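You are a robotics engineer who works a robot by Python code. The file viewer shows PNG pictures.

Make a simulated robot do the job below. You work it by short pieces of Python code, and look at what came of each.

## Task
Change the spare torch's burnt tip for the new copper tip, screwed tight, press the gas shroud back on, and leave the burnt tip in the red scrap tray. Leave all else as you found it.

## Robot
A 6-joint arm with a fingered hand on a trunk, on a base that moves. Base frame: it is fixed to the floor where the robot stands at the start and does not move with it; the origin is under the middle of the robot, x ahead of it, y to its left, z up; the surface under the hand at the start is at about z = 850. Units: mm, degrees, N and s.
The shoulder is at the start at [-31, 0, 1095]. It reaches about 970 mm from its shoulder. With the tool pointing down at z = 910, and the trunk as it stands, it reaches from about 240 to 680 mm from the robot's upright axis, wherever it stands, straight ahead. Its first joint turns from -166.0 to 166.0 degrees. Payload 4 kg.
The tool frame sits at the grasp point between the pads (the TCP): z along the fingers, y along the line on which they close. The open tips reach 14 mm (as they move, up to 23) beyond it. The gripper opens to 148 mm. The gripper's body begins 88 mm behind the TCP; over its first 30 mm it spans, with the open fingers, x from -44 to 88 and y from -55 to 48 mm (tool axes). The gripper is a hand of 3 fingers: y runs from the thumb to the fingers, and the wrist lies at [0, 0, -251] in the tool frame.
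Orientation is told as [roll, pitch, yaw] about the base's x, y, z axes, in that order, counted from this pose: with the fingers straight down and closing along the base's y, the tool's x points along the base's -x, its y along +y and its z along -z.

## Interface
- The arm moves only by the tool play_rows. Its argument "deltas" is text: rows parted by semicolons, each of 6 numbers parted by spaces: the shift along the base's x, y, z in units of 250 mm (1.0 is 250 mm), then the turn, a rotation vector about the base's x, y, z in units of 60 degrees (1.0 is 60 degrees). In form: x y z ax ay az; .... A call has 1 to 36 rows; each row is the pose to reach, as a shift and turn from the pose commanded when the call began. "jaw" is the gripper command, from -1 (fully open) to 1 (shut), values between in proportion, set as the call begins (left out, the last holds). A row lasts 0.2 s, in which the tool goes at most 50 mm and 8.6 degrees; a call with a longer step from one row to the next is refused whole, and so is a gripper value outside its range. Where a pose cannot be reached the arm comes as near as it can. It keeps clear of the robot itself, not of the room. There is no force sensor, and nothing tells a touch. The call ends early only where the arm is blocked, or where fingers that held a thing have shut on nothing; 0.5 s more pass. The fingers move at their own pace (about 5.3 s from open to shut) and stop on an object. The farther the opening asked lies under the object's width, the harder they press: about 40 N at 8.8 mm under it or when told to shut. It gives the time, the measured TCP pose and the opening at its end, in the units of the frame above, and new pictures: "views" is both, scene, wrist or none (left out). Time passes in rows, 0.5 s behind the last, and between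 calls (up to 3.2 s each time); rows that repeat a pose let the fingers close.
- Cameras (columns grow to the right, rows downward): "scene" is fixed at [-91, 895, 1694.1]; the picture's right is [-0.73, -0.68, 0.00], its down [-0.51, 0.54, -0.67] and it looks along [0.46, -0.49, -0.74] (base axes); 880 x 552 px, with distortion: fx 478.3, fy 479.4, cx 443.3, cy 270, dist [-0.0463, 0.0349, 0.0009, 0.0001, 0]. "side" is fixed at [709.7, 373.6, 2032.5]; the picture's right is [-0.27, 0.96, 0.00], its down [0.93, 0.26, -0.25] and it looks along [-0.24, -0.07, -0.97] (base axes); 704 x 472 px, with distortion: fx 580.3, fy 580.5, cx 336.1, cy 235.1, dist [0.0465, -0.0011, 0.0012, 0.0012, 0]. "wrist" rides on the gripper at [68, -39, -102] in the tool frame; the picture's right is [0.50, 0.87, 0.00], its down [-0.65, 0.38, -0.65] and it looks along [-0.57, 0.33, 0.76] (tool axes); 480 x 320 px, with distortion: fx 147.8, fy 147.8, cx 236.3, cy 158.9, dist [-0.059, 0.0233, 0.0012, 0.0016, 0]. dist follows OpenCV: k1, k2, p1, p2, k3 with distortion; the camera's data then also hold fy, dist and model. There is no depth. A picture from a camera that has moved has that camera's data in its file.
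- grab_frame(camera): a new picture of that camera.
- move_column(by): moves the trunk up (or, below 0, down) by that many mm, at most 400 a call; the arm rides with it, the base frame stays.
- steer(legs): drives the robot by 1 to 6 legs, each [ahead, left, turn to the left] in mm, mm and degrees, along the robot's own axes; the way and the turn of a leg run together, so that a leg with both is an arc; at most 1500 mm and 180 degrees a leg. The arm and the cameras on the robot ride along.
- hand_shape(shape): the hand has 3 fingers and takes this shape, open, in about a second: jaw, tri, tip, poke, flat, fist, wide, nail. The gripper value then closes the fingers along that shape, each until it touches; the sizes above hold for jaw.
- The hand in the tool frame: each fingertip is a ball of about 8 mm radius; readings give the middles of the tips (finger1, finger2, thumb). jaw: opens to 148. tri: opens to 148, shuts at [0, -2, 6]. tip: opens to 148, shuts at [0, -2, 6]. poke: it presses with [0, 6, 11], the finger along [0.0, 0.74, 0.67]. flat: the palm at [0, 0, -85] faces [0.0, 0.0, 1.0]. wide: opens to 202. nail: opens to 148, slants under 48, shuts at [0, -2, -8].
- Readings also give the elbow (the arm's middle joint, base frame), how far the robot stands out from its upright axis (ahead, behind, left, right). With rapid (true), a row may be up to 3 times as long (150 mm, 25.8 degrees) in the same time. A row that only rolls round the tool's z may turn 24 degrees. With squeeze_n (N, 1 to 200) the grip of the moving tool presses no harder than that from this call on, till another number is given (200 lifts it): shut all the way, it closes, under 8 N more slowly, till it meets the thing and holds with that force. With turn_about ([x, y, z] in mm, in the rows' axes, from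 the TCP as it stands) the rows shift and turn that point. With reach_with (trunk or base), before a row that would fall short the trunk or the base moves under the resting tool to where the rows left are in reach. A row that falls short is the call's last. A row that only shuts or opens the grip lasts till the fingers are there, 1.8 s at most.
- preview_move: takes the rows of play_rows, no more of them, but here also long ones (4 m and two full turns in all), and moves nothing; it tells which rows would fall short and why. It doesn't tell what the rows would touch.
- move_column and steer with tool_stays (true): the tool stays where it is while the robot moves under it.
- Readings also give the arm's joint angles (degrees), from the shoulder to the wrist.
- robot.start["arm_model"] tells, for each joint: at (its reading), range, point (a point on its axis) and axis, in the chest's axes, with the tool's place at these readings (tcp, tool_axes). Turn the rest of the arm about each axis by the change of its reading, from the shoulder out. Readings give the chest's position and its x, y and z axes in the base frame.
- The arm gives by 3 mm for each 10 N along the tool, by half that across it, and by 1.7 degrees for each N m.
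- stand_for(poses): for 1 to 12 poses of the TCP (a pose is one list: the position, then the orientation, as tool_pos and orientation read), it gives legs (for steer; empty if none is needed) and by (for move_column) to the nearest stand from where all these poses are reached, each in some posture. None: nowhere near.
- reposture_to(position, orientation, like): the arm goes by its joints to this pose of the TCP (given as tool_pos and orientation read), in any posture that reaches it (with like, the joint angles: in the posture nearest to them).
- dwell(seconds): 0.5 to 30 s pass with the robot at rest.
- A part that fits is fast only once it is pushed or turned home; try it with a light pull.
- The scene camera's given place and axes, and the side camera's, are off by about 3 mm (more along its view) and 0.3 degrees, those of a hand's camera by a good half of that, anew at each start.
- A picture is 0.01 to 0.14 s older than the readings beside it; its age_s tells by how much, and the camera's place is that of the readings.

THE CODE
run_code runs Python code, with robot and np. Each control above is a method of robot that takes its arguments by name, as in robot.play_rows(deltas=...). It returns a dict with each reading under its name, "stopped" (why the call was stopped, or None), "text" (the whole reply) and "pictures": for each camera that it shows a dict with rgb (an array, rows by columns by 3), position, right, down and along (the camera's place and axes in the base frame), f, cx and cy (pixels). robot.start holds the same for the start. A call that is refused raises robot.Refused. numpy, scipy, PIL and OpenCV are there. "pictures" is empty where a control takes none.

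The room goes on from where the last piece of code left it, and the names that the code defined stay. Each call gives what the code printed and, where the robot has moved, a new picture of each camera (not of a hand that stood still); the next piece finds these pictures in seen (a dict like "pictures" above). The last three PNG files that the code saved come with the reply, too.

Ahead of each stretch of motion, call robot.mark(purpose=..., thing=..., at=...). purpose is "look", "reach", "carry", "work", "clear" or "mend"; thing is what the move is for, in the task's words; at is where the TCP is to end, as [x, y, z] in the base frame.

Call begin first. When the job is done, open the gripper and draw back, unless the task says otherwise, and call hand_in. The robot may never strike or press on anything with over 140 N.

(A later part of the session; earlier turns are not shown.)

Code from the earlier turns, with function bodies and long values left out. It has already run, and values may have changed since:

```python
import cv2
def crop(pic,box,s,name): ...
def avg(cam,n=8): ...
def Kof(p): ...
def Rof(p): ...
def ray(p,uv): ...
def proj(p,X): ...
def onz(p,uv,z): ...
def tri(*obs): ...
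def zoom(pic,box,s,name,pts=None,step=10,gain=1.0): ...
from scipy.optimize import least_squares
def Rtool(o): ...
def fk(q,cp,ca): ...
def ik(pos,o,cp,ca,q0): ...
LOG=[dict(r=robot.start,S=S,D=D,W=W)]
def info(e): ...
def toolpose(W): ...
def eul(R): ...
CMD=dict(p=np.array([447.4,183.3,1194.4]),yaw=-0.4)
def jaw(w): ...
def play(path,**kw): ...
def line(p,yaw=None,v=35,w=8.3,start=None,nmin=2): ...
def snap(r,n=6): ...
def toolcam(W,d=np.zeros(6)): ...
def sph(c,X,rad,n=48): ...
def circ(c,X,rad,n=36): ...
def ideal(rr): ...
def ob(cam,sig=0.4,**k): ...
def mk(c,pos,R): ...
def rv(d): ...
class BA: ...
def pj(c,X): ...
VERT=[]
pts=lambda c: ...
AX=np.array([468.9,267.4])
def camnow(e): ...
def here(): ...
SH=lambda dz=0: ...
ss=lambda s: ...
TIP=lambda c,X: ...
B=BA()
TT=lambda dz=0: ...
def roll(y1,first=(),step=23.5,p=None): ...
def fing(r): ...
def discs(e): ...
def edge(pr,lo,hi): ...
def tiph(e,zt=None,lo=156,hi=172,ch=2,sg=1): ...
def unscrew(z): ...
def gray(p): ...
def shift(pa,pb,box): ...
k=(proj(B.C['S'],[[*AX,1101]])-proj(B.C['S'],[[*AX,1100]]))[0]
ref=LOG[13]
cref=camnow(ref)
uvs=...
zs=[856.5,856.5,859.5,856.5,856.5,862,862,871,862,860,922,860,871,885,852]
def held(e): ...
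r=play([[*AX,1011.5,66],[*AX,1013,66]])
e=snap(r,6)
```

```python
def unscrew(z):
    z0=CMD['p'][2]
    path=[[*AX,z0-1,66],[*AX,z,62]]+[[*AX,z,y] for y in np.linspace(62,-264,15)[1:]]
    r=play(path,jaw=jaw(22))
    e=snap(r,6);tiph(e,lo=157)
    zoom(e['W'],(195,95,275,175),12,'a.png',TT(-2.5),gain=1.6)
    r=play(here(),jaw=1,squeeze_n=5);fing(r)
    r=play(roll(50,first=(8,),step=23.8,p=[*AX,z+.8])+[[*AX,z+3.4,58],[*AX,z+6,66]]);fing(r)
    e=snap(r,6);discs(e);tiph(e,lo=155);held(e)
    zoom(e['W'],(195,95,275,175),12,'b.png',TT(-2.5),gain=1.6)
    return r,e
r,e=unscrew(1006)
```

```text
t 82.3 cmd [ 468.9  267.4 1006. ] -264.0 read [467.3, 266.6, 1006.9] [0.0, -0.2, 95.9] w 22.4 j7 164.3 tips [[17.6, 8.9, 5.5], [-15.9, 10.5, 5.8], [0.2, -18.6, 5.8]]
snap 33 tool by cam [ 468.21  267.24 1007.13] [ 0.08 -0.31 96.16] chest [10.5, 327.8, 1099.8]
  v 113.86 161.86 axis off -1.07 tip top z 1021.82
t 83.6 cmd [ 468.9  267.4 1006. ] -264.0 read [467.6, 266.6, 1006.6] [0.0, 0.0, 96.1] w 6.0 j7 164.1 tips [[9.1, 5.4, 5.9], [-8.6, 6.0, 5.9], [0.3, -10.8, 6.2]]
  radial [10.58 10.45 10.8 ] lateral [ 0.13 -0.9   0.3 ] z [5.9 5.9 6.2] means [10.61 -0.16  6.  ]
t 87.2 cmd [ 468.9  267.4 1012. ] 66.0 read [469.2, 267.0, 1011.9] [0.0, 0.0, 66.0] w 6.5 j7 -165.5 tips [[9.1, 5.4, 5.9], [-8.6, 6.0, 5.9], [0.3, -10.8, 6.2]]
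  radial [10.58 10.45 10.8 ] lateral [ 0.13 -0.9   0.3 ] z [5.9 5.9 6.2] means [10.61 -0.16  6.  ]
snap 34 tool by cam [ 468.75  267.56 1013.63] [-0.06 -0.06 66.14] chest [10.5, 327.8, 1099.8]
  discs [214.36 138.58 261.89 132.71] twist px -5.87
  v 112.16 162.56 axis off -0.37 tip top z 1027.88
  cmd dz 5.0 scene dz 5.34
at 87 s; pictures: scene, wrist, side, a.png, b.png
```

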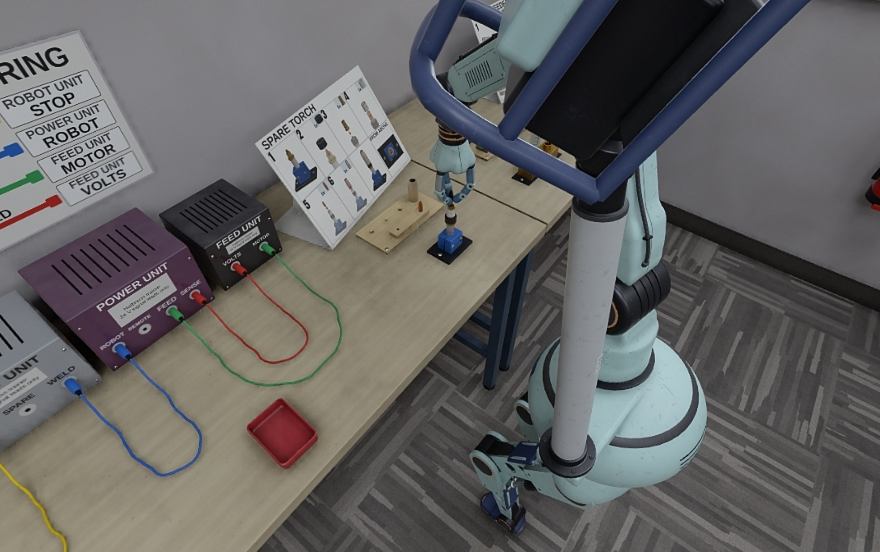

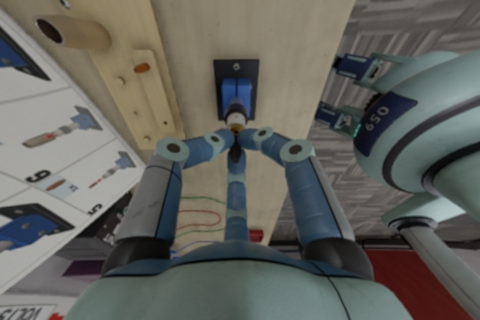

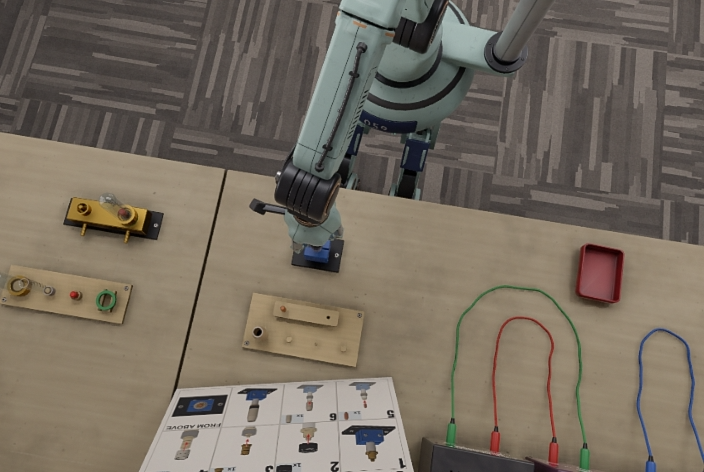

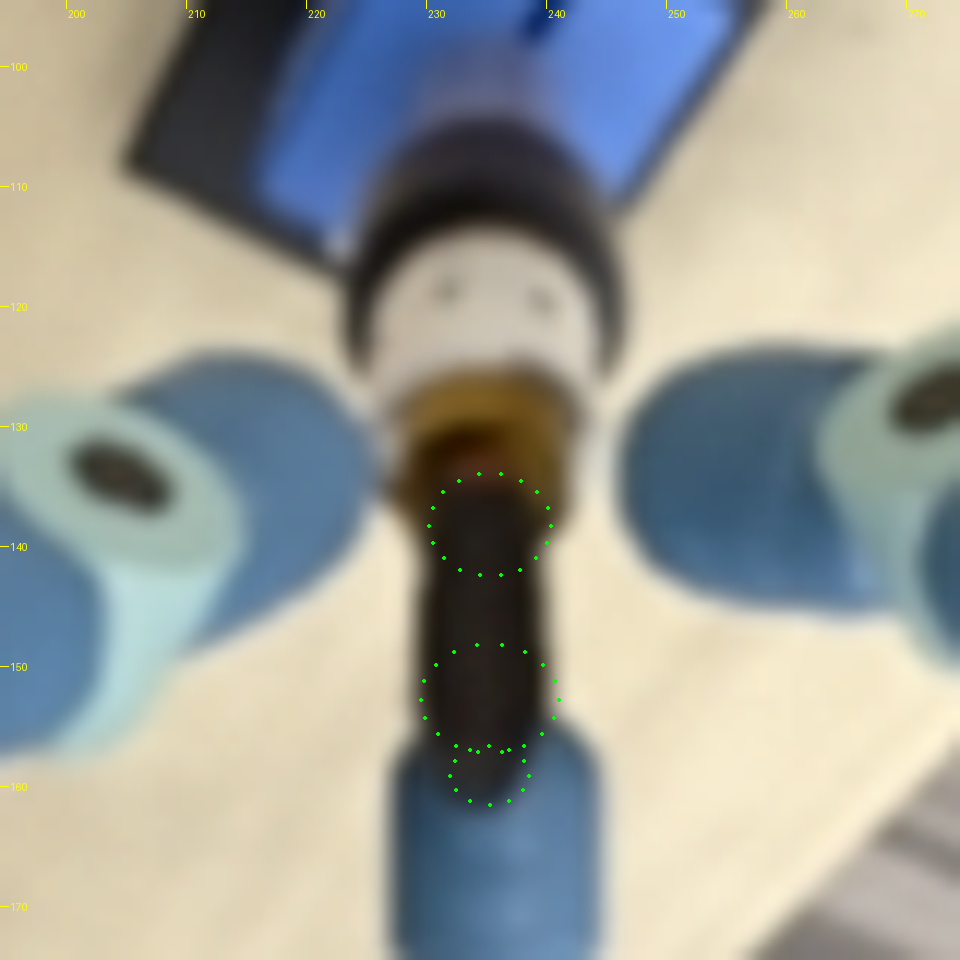

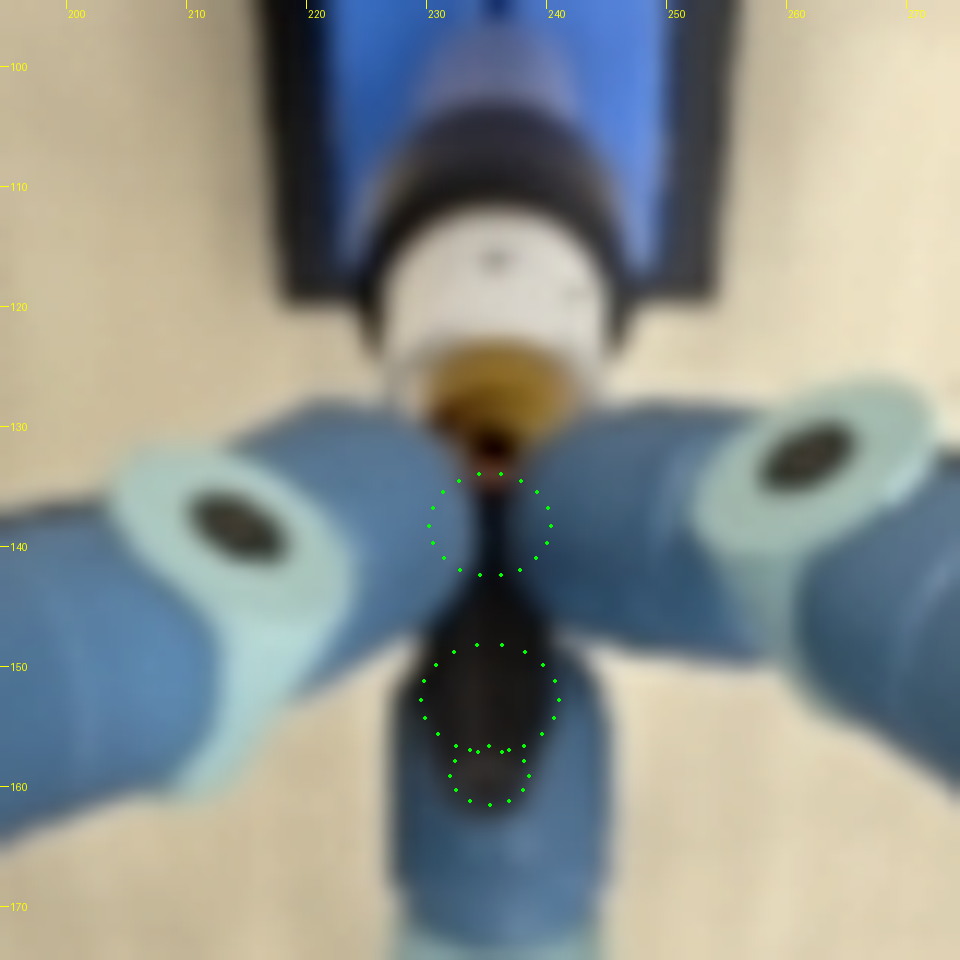

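```python
cs=[tri((B.C['S'],a),(B.C['D'],b)) for a,b in [((280.3,397.8),(580.2,293.3)),((315.2,432.5),(585.6,244.6)),((282,463.6),(622,251.3)),((246.6,427.3),(617,300.3))]]
print(cs);TR=np.mean([c[0] for c in cs],0);print(TR)
print('floor',tri((B.C['S'],(281,406)),(B.C['D'],(578.5,292))))
print('table',tri((B.C['S'],(548.5,222.5)),(B.C['D'],(225.5,169.5))))
path=[[*AX,1022,66],[*AX,1038,66]]
n=19
for i in range(1,n+1):
    s=i/n
    xy=AX+(TR[:2]-AX)*ss(s)
    z=1038+8*np.sin(min(s/.3,1)*np.pi/2)-(1046-915)*ss((s-.3)/.8)/ss(.875)
    path.append([*xy,z,66-26*s])
print(np.linalg.norm(np.diff(np.array(path)[:,:3],axis=0),axis=1).max())
play(path+[[*TR[:2],880,40]],preview=True)
```

```text
[(array([414.2, 794.8, 875.5]), [np.float64(1.1), np.float64(1.1)]), (array([312.7, 789.9, 874.5]), [np.float64(0.4), np.float64(0.4)]), (array([308.1, 861.7, 876. ]), [np.float64(0.3), np.float64(0.3)]), (array([409.1, 868. , 874.2]), [np.float64(0.8), np.float64(0.8)])]
[361.02 828.6  875.05]
floor (array([408.8, 799.6, 857.6]), [np.float64(1.0), np.float64(1.0)])
table (array([343. ,  24. , 850.3]), [np.float64(2.8), np.float64(2.8)])
46.194940025012194
every row is in reach
fingertips at the last pose, as now bent (base frame): [[350.0, 827.0, 874.0], [364.0, 840.0, 874.0], [367.0, 820.0, 874.0]]
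at 87 s; pictures: scene, wrist, side
```

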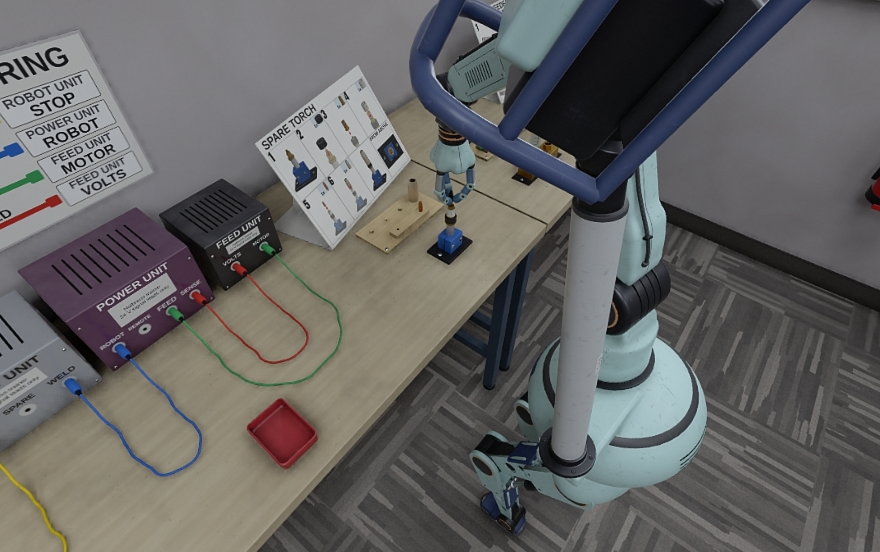

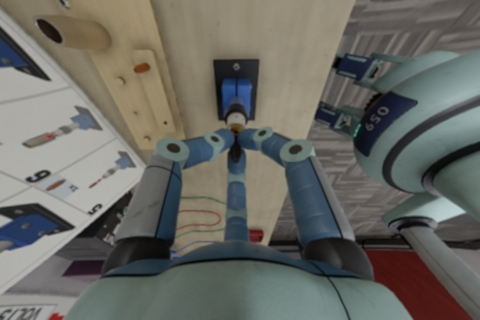

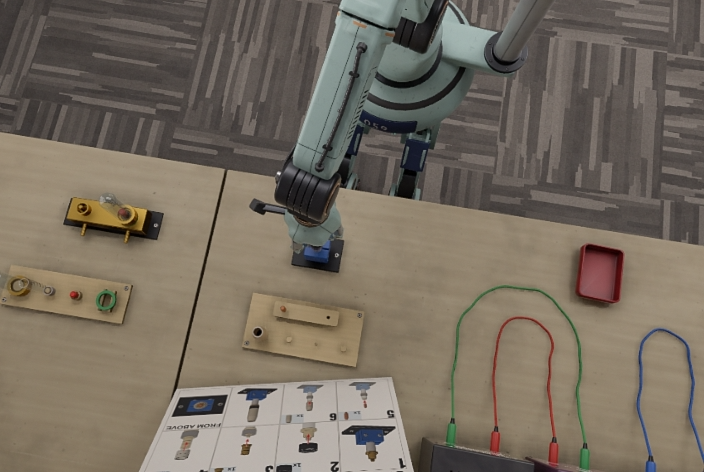

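```python
robot.mark(purpose="carry",thing="burnt tip",at=[*TR[:2],879])
r=play(path+[[*TR[:2],900,40],[*TR[:2],888,40],[*TR[:2],881,40]]);fing(r)
e=snap(r,8)
zoom(e['W'],(160,60,320,200),7,'a.png',TT(-2.5),gain=1.5)
zoom(e['S'],(235,370,330,478),9,'b.png',proj(B.C['S'],[[*TR[:2],z] for z in (850,860,870,880)]),gain=1.3)
zoom(e['D'],(295,222,340,267),20,'c.png',circ(B.C['D'],[468.7,267.6,986],7),gain=1.2)
```

```text
t 92.3 cmd [361.02 828.6  881.  ] 40.0 read [360.4, 828.7, 880.6] [-0.1, 0.0, 40.2] w 6.4 j7 -66.1 tips [[9.1, 5.4, 5.9], [-9.5, 5.2, 5.1], [0.3, -10.8, 6.2]]
  radial [10.58 10.83 10.8 ] lateral [0.13 0.25 0.3 ] z [5.9 5.1 6.2] means [10.74  0.22  5.73]
snap 35 tool by cam [360.47 829.17 882.02] [-0.02  0.14 40.33] chest [10.5, 327.9, 1099.8]
at 92 s; pictures: scene, wrist, side, a.png, b.png, c.png
```

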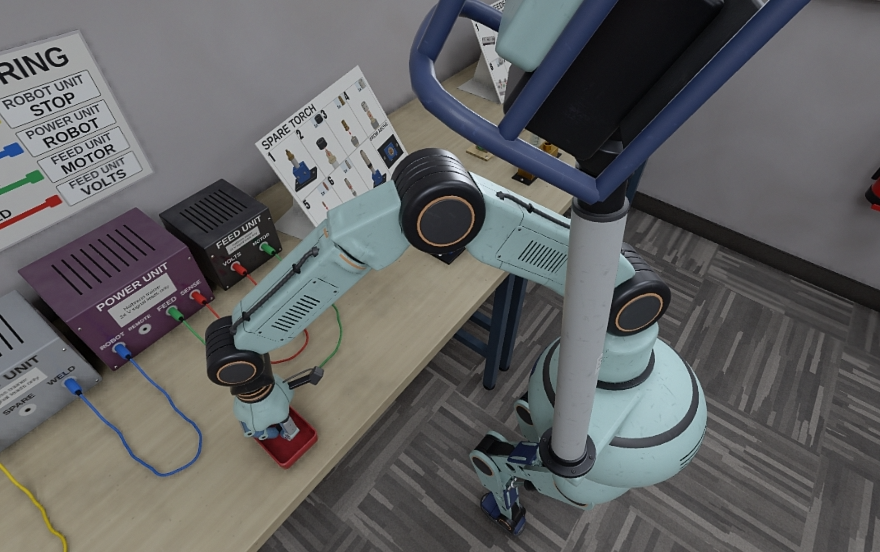

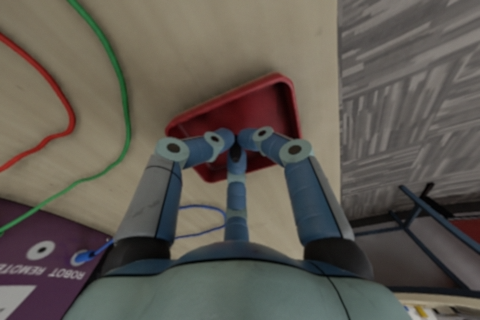

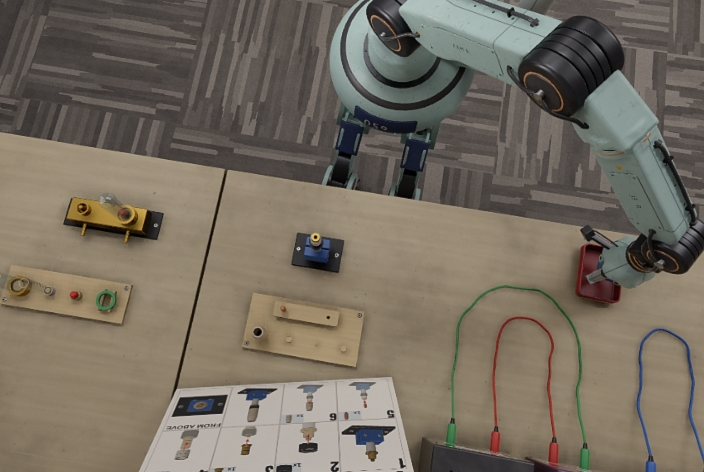

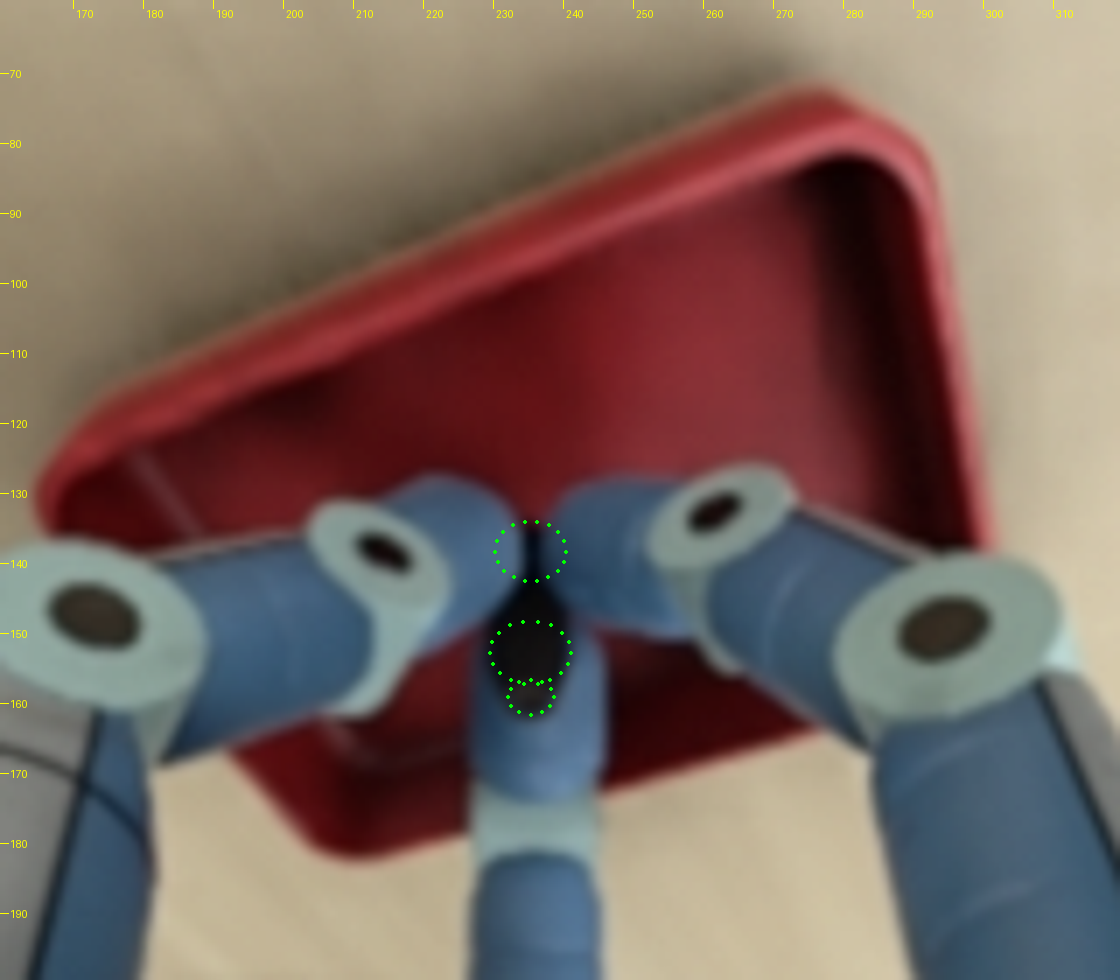

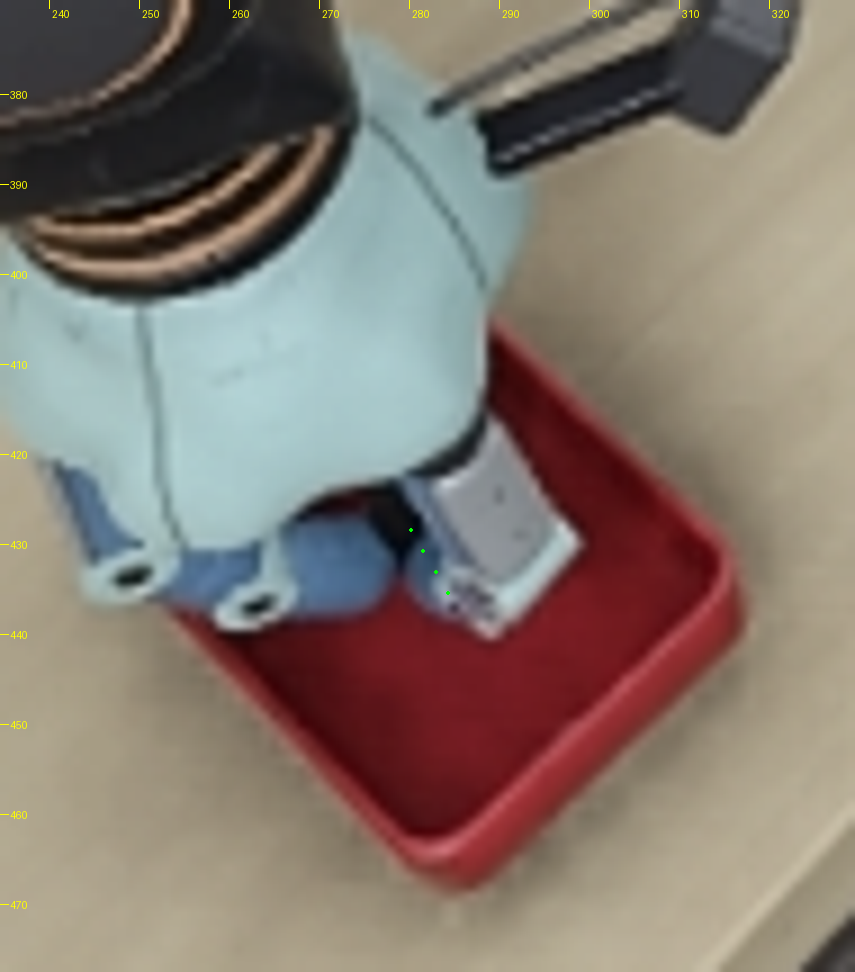

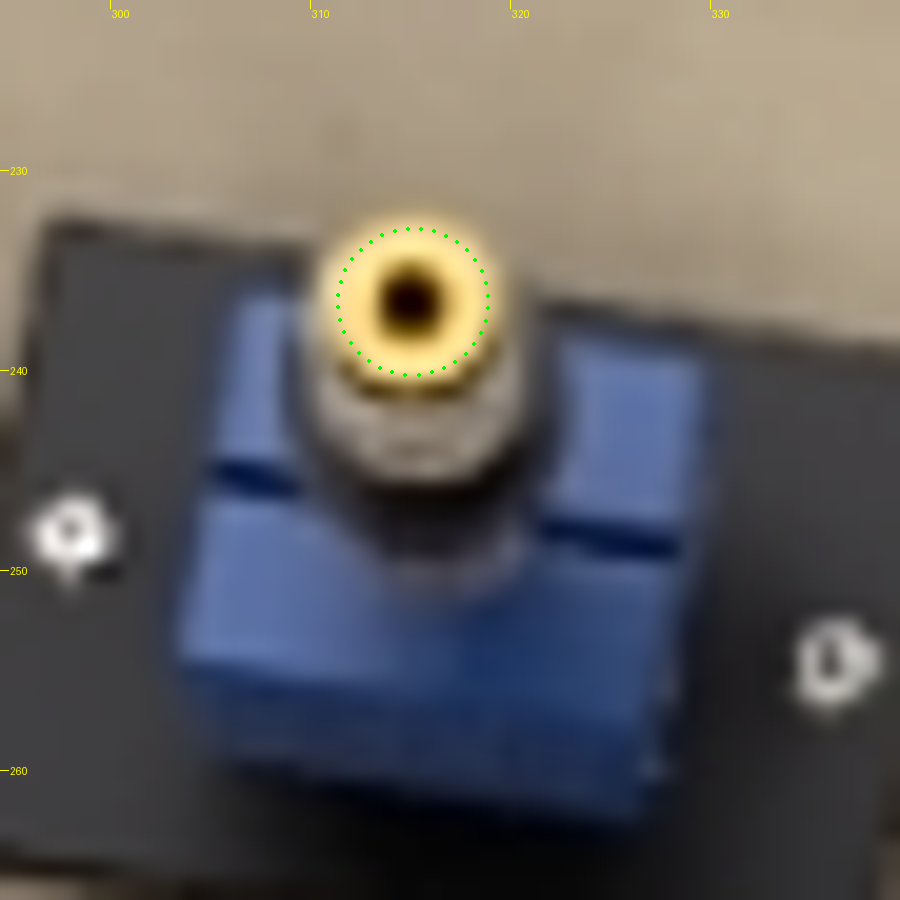

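```python
r=play([[*TR[:2],877.5,40]])
robot.mark(purpose="clear",thing="burnt tip",at=[*TR[:2],925])
r=play(here(),jaw=jaw(26))
NT=np.array([603.8,236.5])
robot.mark(purpose="reach",thing="new copper tip",at=[*NT,888.5])
path=[[*TR[:2],888,40],[*TR[:2],910,40]]
n=21
for i in range(1,n+1):
    s=i/n
    xy=TR[:2]+(NT-TR[:2])*ss(s)
    z=910+70*np.sin(min(s/.3,1)*np.pi/2)-45*ss((s-.65)/.45)/ss(.35/.45)
    path.append([*xy,z,40-25*s])
path.append([*NT,924,15])
r=play(path);fing(r)
e=snap(r,8)
zoom(e['W'],(195,95,275,175),12,'a.png',TT(11.8+924-901.4),gain=1.3)
zoom(e['S'],(235,390,330,478),8,'b.png',gain=1.3)
zoom(e['S'],(385,160,470,235),12,'c.png',gain=1.3)
```

```text
t 92.9 cmd [361.02 828.6  877.5 ] 40.0 read [361.8, 827.3, 877.4] [-0.1, 0.0, 40.2] w 6.4 j7 -66.2 tips [[9.1, 5.4, 5.9], [-9.5, 5.2, 5.1], [0.3, -10.8, 6.2]]
t 94.0 cmd [361.02 828.6  877.5 ] 40.0 read [361.9, 827.4, 877.5] [-0.1, 0.0, 40.2] w 26.0 j7 -66.2 tips [[18.1, 10.3, 6.0], [-18.2, 11.4, 4.7], [-0.7, -20.9, 5.3]]
t 99.2 cmd [603.8 236.5 924. ] 15.0 read [603.3, 234.5, 923.7] [0.3, -0.1, 15.0] w 26.1 j7 -115.9 tips [[18.9, 11.1, 6.0], [-18.3, 10.9, 5.4], [-0.7, -20.9, 5.3]]
  radial [21.92 21.3  20.9 ] lateral [ 0.16 -0.29 -0.7 ] z [6.  5.4 5.3] means [21.37 -0.28  5.57]
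snap 36 tool by cam [602.66 235.12 925.38] [ 0.36 -0.12 15.18] chest [10.6, 327.8, 1099.8]
at 99 s; pictures: scene, wrist, side, a.png, b.png, c.png
```

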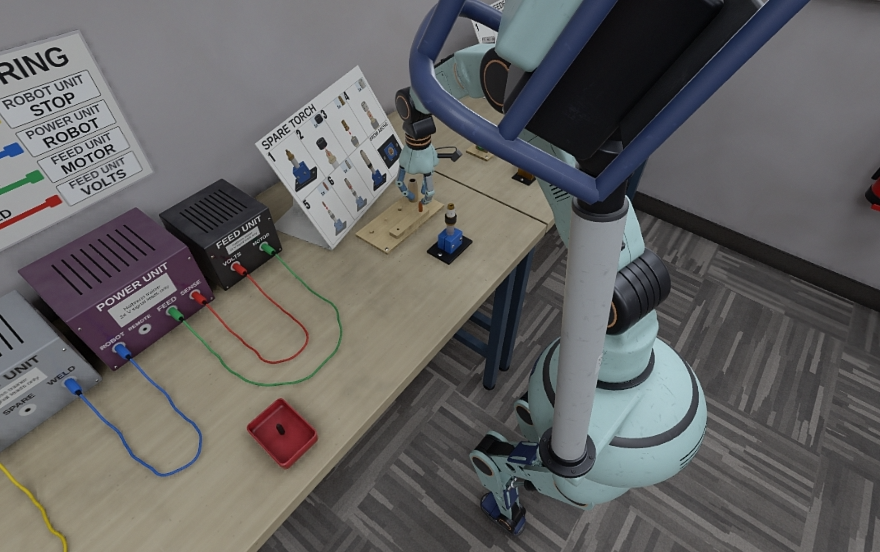

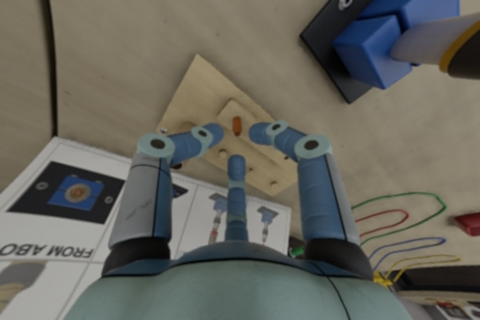

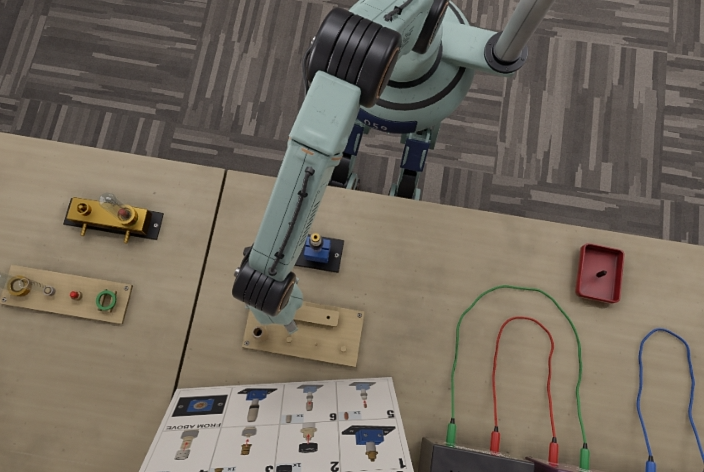

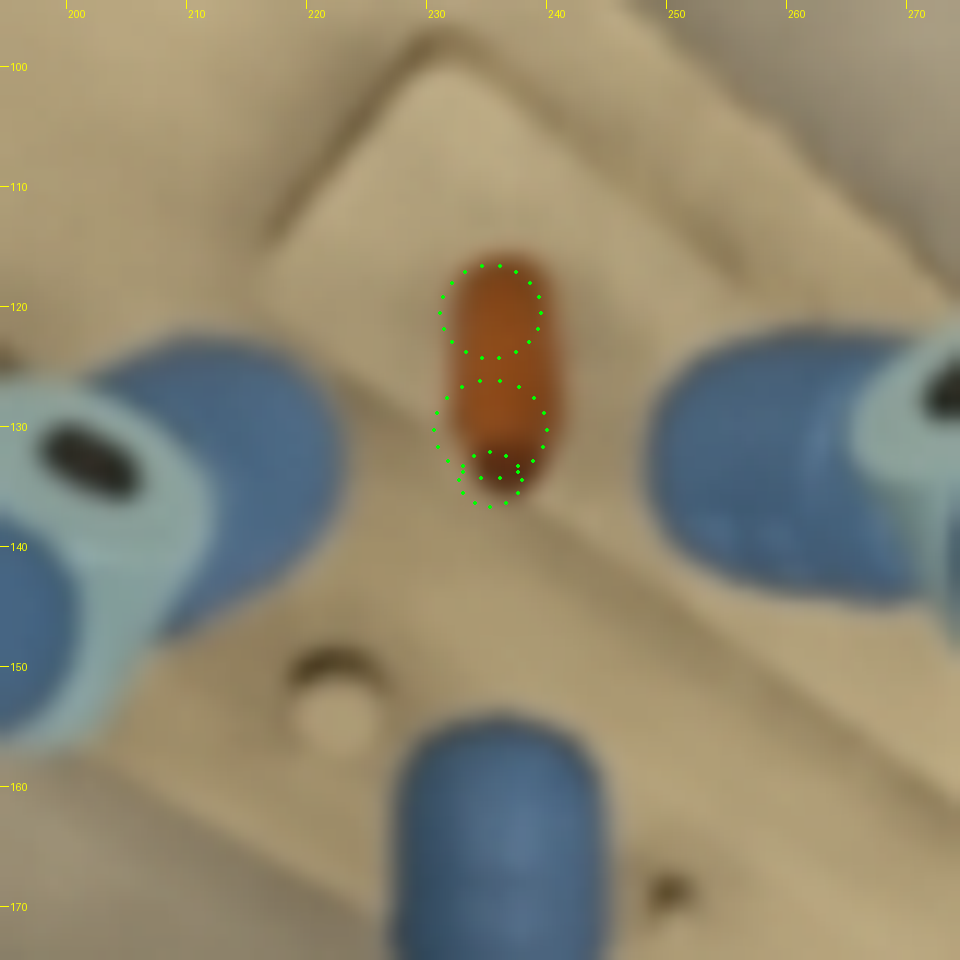

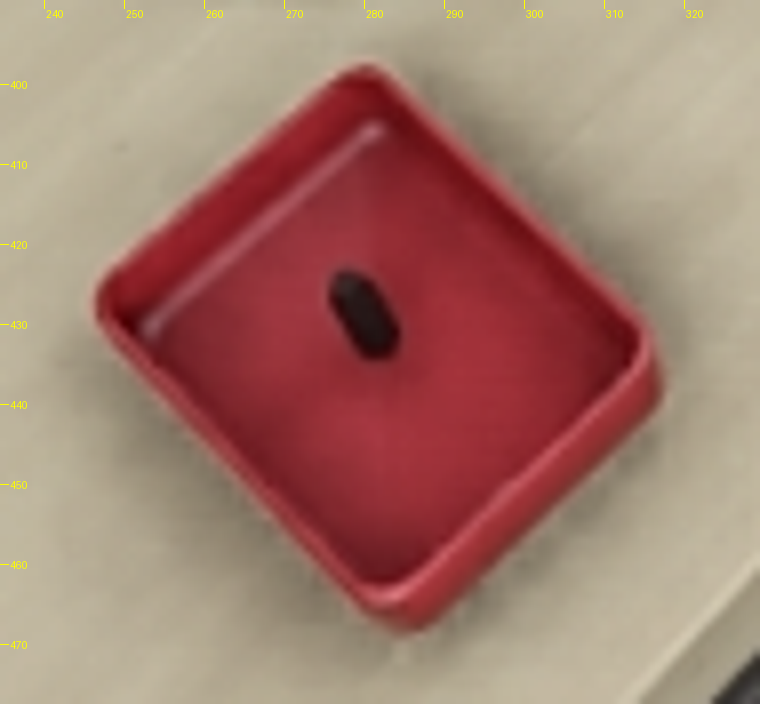

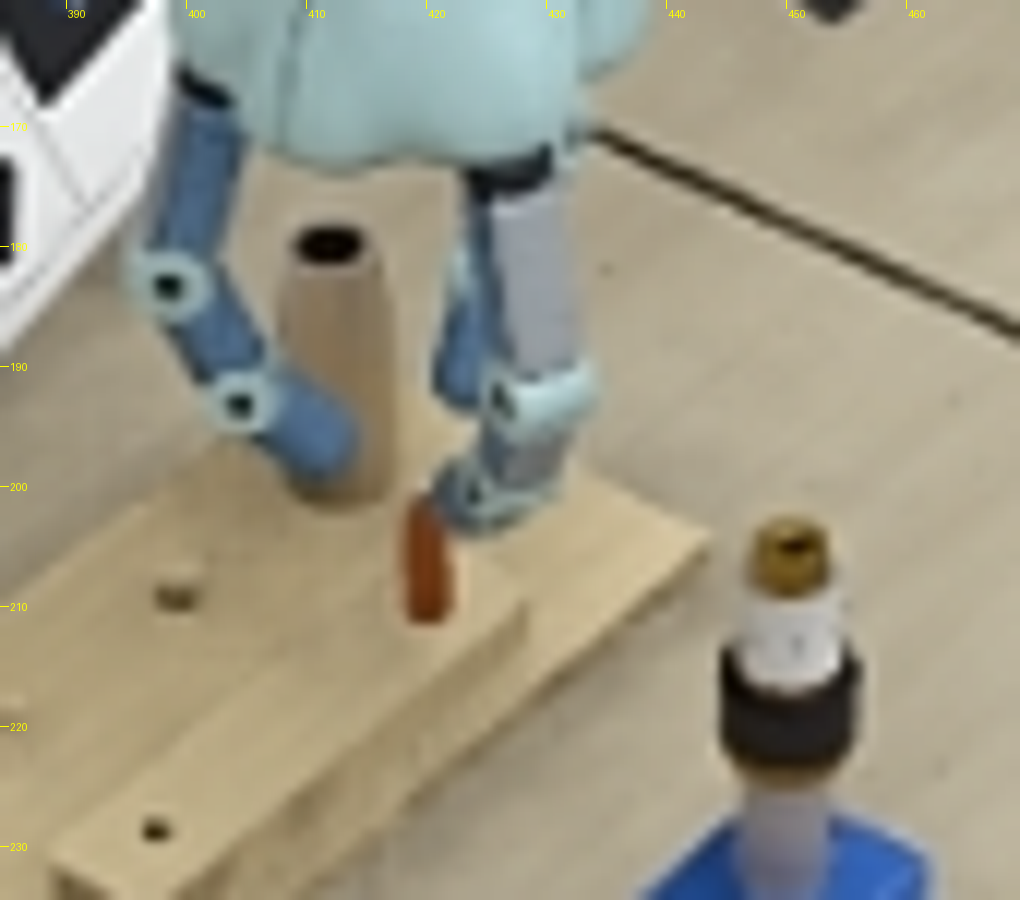

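```python
ob(36,tip=(236.5,133.6),tipb=(236.6,119.6));ob(36,.7,b3=(196.8,53.6),pC=(349,103.5),pD=(299.5,38))
ob('S',.6,tipb=(420.1,210.1));ob('D',hold=(315.0,236.6));ob('S',.6,hold=(450.5,204.8))
VERT+= [('tip','tipb'),('top','hold')]
B=BA()
d=B.X['tip']-B.T[36][0];print('tip - tcp',d)
zoom(e['W'],(150,10,400,210),5,'a.png',proj(B.C[36],list(B.X.values())),gain=1.3)
```

```text
S [ 0.23  0.09  0.05 -0.15  0.39  0.04] D [ 0.93  0.86 -0.45  0.08 -0.23 -0.2 ] W [-1.24  0.62 -0.92 -0.3  -0.05 -0.3   1.05]
snap 0 [ 377.63 -141.92 1193.76] [-0.05 -0.05  0.  ] cmd None
snap 1 [ 447.25  182.78 1194.68] [-0.1  -0.05 -0.32] cmd None
snap 2 [ 466.82  264.3  1046.4 ] [ -0.27  -0.04 -80.11] cmd [ 467.  265. 1048.  -80.]
snap 3 [468.82 267.23 990.43] [ -0.21  -0.02 -80.05] cmd [468.9 267.4 990.  -80. ]
snap 6 [659.77 203.98 931.6 ] [  -0.08   -0.32 -169.93] cmd [ 660.3  205.8  932.  -170. ]
snap 8 [659.79 207.2  892.13] [  -0.11   -0.3  -169.82] cmd [ 661.2  207.5  892.7 -170. ]
snap 9 [ 468.48  267.5  1042.05] [-0.17  0.04 95.98] cmd [ 468.9  267.4 1042.  -264. ]
snap 36 [603.22 234.68 924.83] [ 0.32 -0.11 15.08] cmd [603.8 236.5 924.   15. ]
top [ 468.64  267.61 1019.23] +- [0.35 0.34 0.71]
sL [464.72 307.46 859.53] +- [0.48 0.43 0.94]
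hole [593.74 324.82 871.19] +- [0.47 0.42 0.82]
bs1 [571.49 383.99 860.19] +- [0.53 0.48 0.83]
bs2 [683.96 182.35 860.08] +- [0.53 0.57 0.87]
pA [430.1  313.18 856.38] +- [0.64 0.59 0.95]
pB [439.14 214.99 856.4 ] +- [0.63 0.65 0.96]
pC [497.57 319.62 856.41] +- [0.56 0.55 0.92]
tip [602.43 235.69 900.84] +- [0.47 0.41 0.77]
peg [660.65 206.06 878.18] +- [0.64 0.67 1.33]
b1 [561.1  391.48 858.96] +- [0.9  0.68 1.2 ]
b2 [671.28 402.7  858.98] +- [0.95 0.76 1.19]
b3 [584.61 164.31 858.99] +- [0.69 0.62 1.21]
sR [472.46 227.8  859.52] +- [0.53 0.5  1.02]
pD [508.28 222.75 856.37] +- [0.58 0.6  0.97]
b4 [693.71 175.28 858.97] +- [0.82 0.97 1.22]
otip [ 468.63  267.6  1015.85] +- [0.39 0.37 0.81]
tipb [602.4  235.7  870.31] +- [0.49 0.44 1.31]
hold [468.65 267.59 986.53] +- [0.4  0.38 1.68]
rms 0.41128267923835815 []
tip - tcp [ -0.79   1.01 -23.99]
at 99 s; pictures: a.png
```

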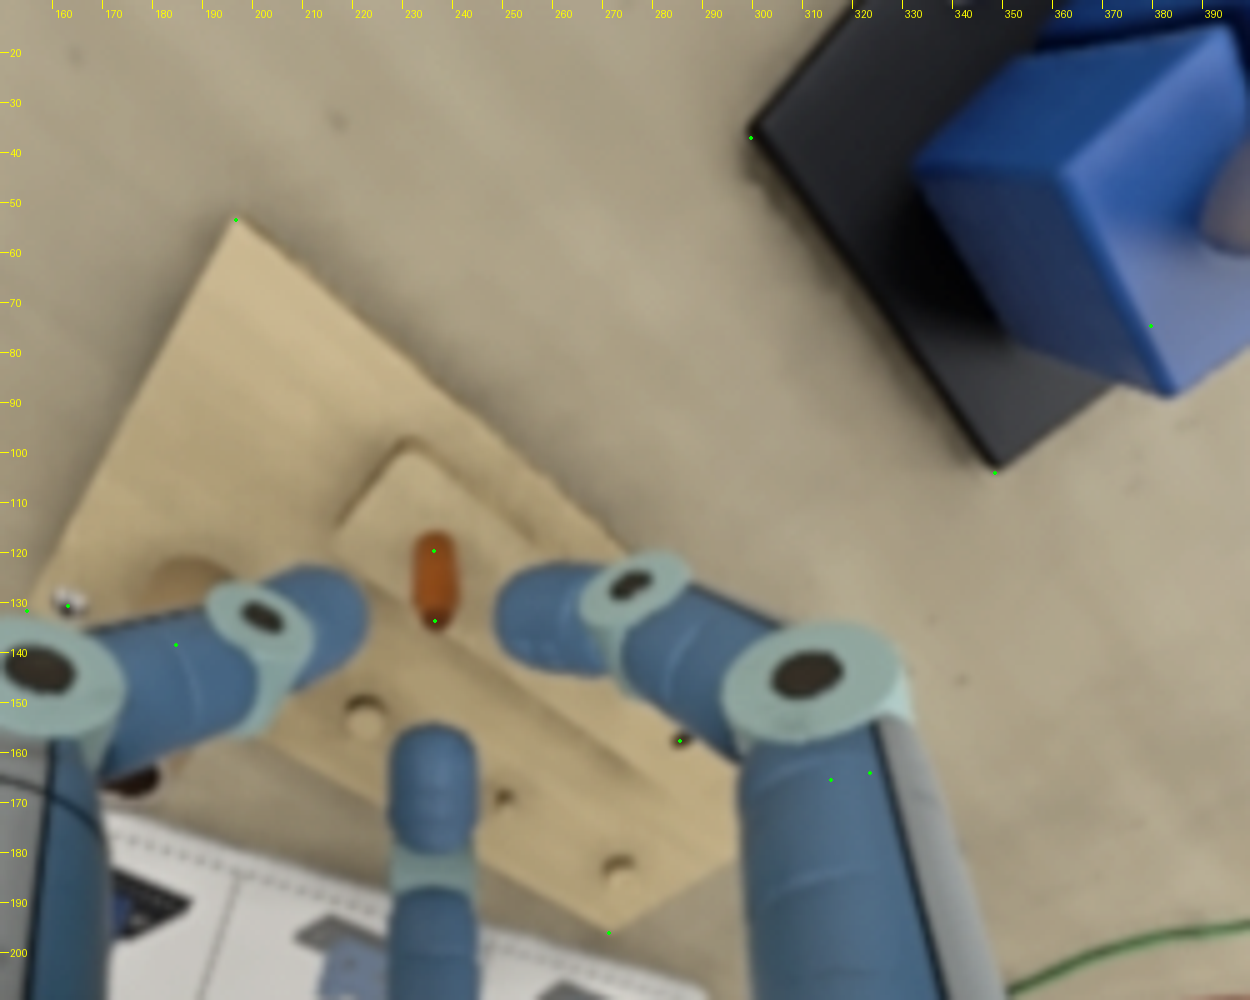

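```python
NT=np.array([603.2,236.7])
r=play([[*NT,z,15] for z in (917,905,894,887.5)]);fing(r)
e=snap(r,8)
zoom(e['W'],(195,95,275,175),12,'a.png',TT(11.8+887.5-900.8),gain=1.3)
zoom(e['S'],(385,170,455,235),14,'c.png',gain=1.3)
```

```text
t 100.4 cmd [603.2 236.7 887.5] 15.0 read [604.4, 236.1, 888.8] [0.2, -0.1, 15.0] w 26.1 j7 -115.8 tips [[18.9, 11.1, 6.0], [-18.3, 10.9, 5.4], [-0.7, -20.9, 5.3]]
  radial [21.92 21.3  20.9 ] lateral [ 0.16 -0.29 -0.7 ] z [6.  5.4 5.3] means [21.37 -0.28  5.57]
snap 37 tool by cam [605.01 236.7  887.75] [ 0.22 -0.17 15.18] chest [10.5, 327.8, 1099.8]
at 100 s; pictures: scene, wrist, side, a.png, c.png
```

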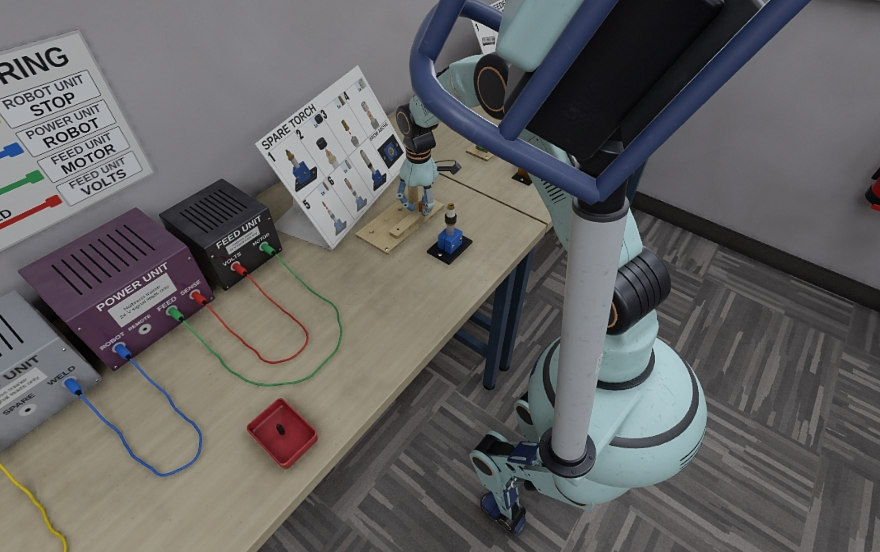

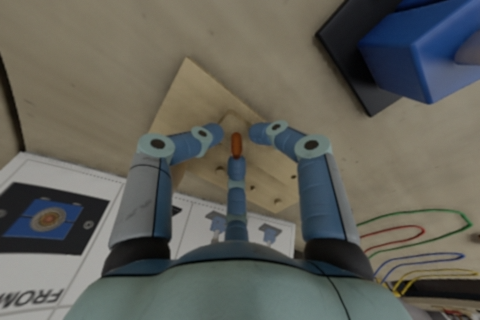

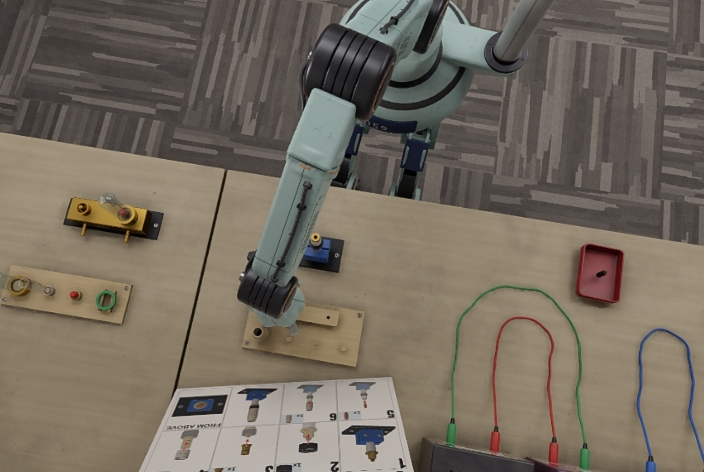

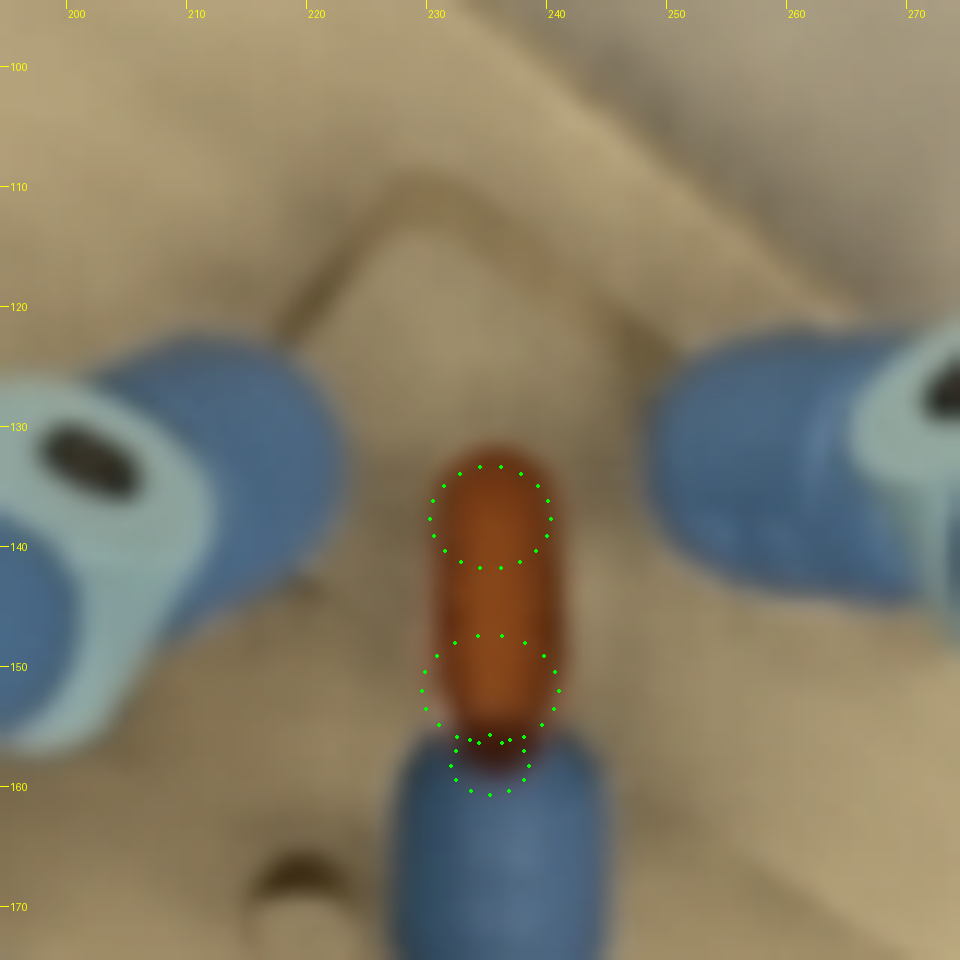

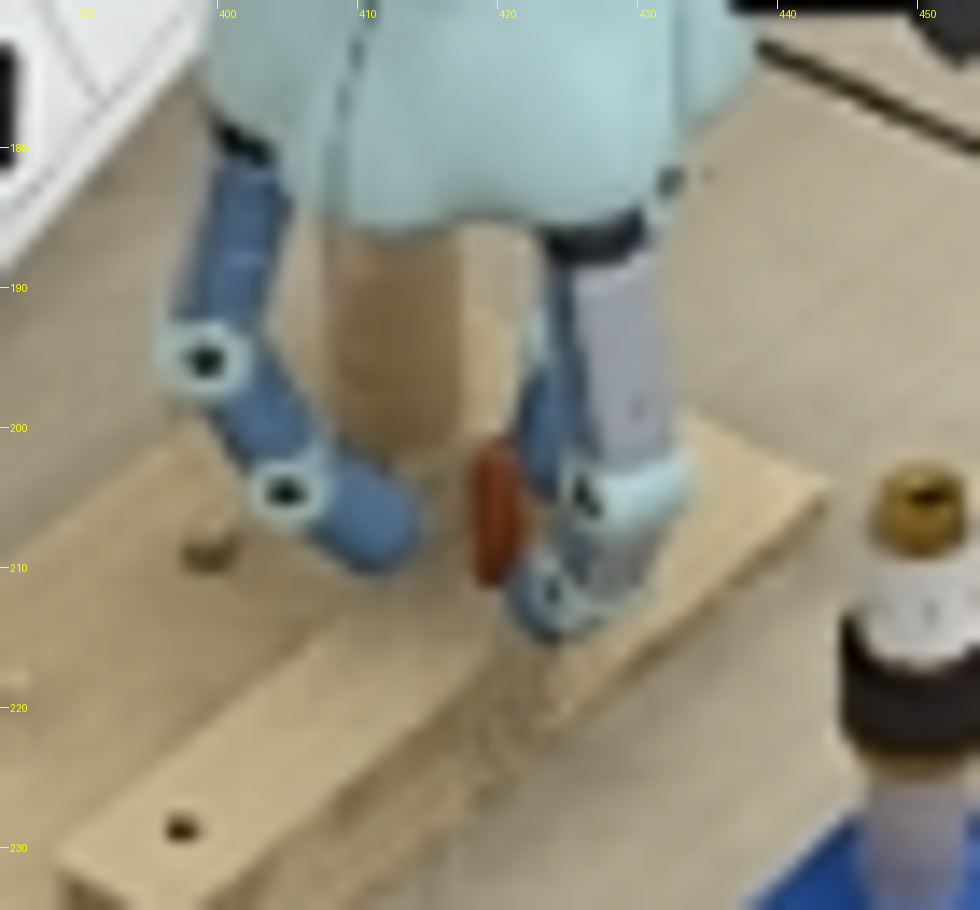

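```python
NT=np.array([602.0,236.4])
r=play([[*NT,887.5,15]])
e=snap(r,6)
zoom(e['W'],(195,95,275,175),12,'a.png',TT(11.8+887.5-900.8),gain=1.3)
r=play(here(),jaw=1,squeeze_n=5);fing(r)
e=snap(r,6);discs(e)
zoom(e['W'],(195,95,275,175),12,'b.png',TT(11.8+887.5-900.8),gain=1.3)
zoom(e['S'],(385,170,455,235),14,'c.png',gain=1.3)
```

```text
t 100.7 cmd [602.  236.4 887.5] 15.0 read [603.0, 236.9, 888.8] [0.2, -0.1, 15.0] w 26.1 j7 -115.9 tips [[18.9, 11.1, 6.0], [-18.3, 10.9, 5.4], [-0.7, -20.9, 5.3]]
snap 38 tool by cam [603.91 235.58 889.24] [ 0.32 -0.1  15.11] chest [10.5, 327.8, 1099.8]
t 102.2 cmd [602.  236.4 887.5] 15.0 read [602.5, 237.3, 889.1] [0.2, -0.1, 15.0] w 5.9 j7 -115.9 tips [[8.6, 4.6, 6.7], [-9.6, 5.1, 5.4], [-0.5, -10.4, 5.8]]
  radial [ 9.75 10.86 10.4 ] lateral [-0.32  0.38 -0.5 ] z [6.7 5.4 5.8] means [10.34 -0.14  5.97]
snap 39 tool by cam [603.37 235.99 889.52] [ 0.33 -0.08 15.12] chest [10.5, 327.7, 1099.8]
  discs [214.12 138.57 261.57 132.77] twist px -5.8
at 102 s; pictures: scene, wrist, side, a.png, b.png, c.png
```

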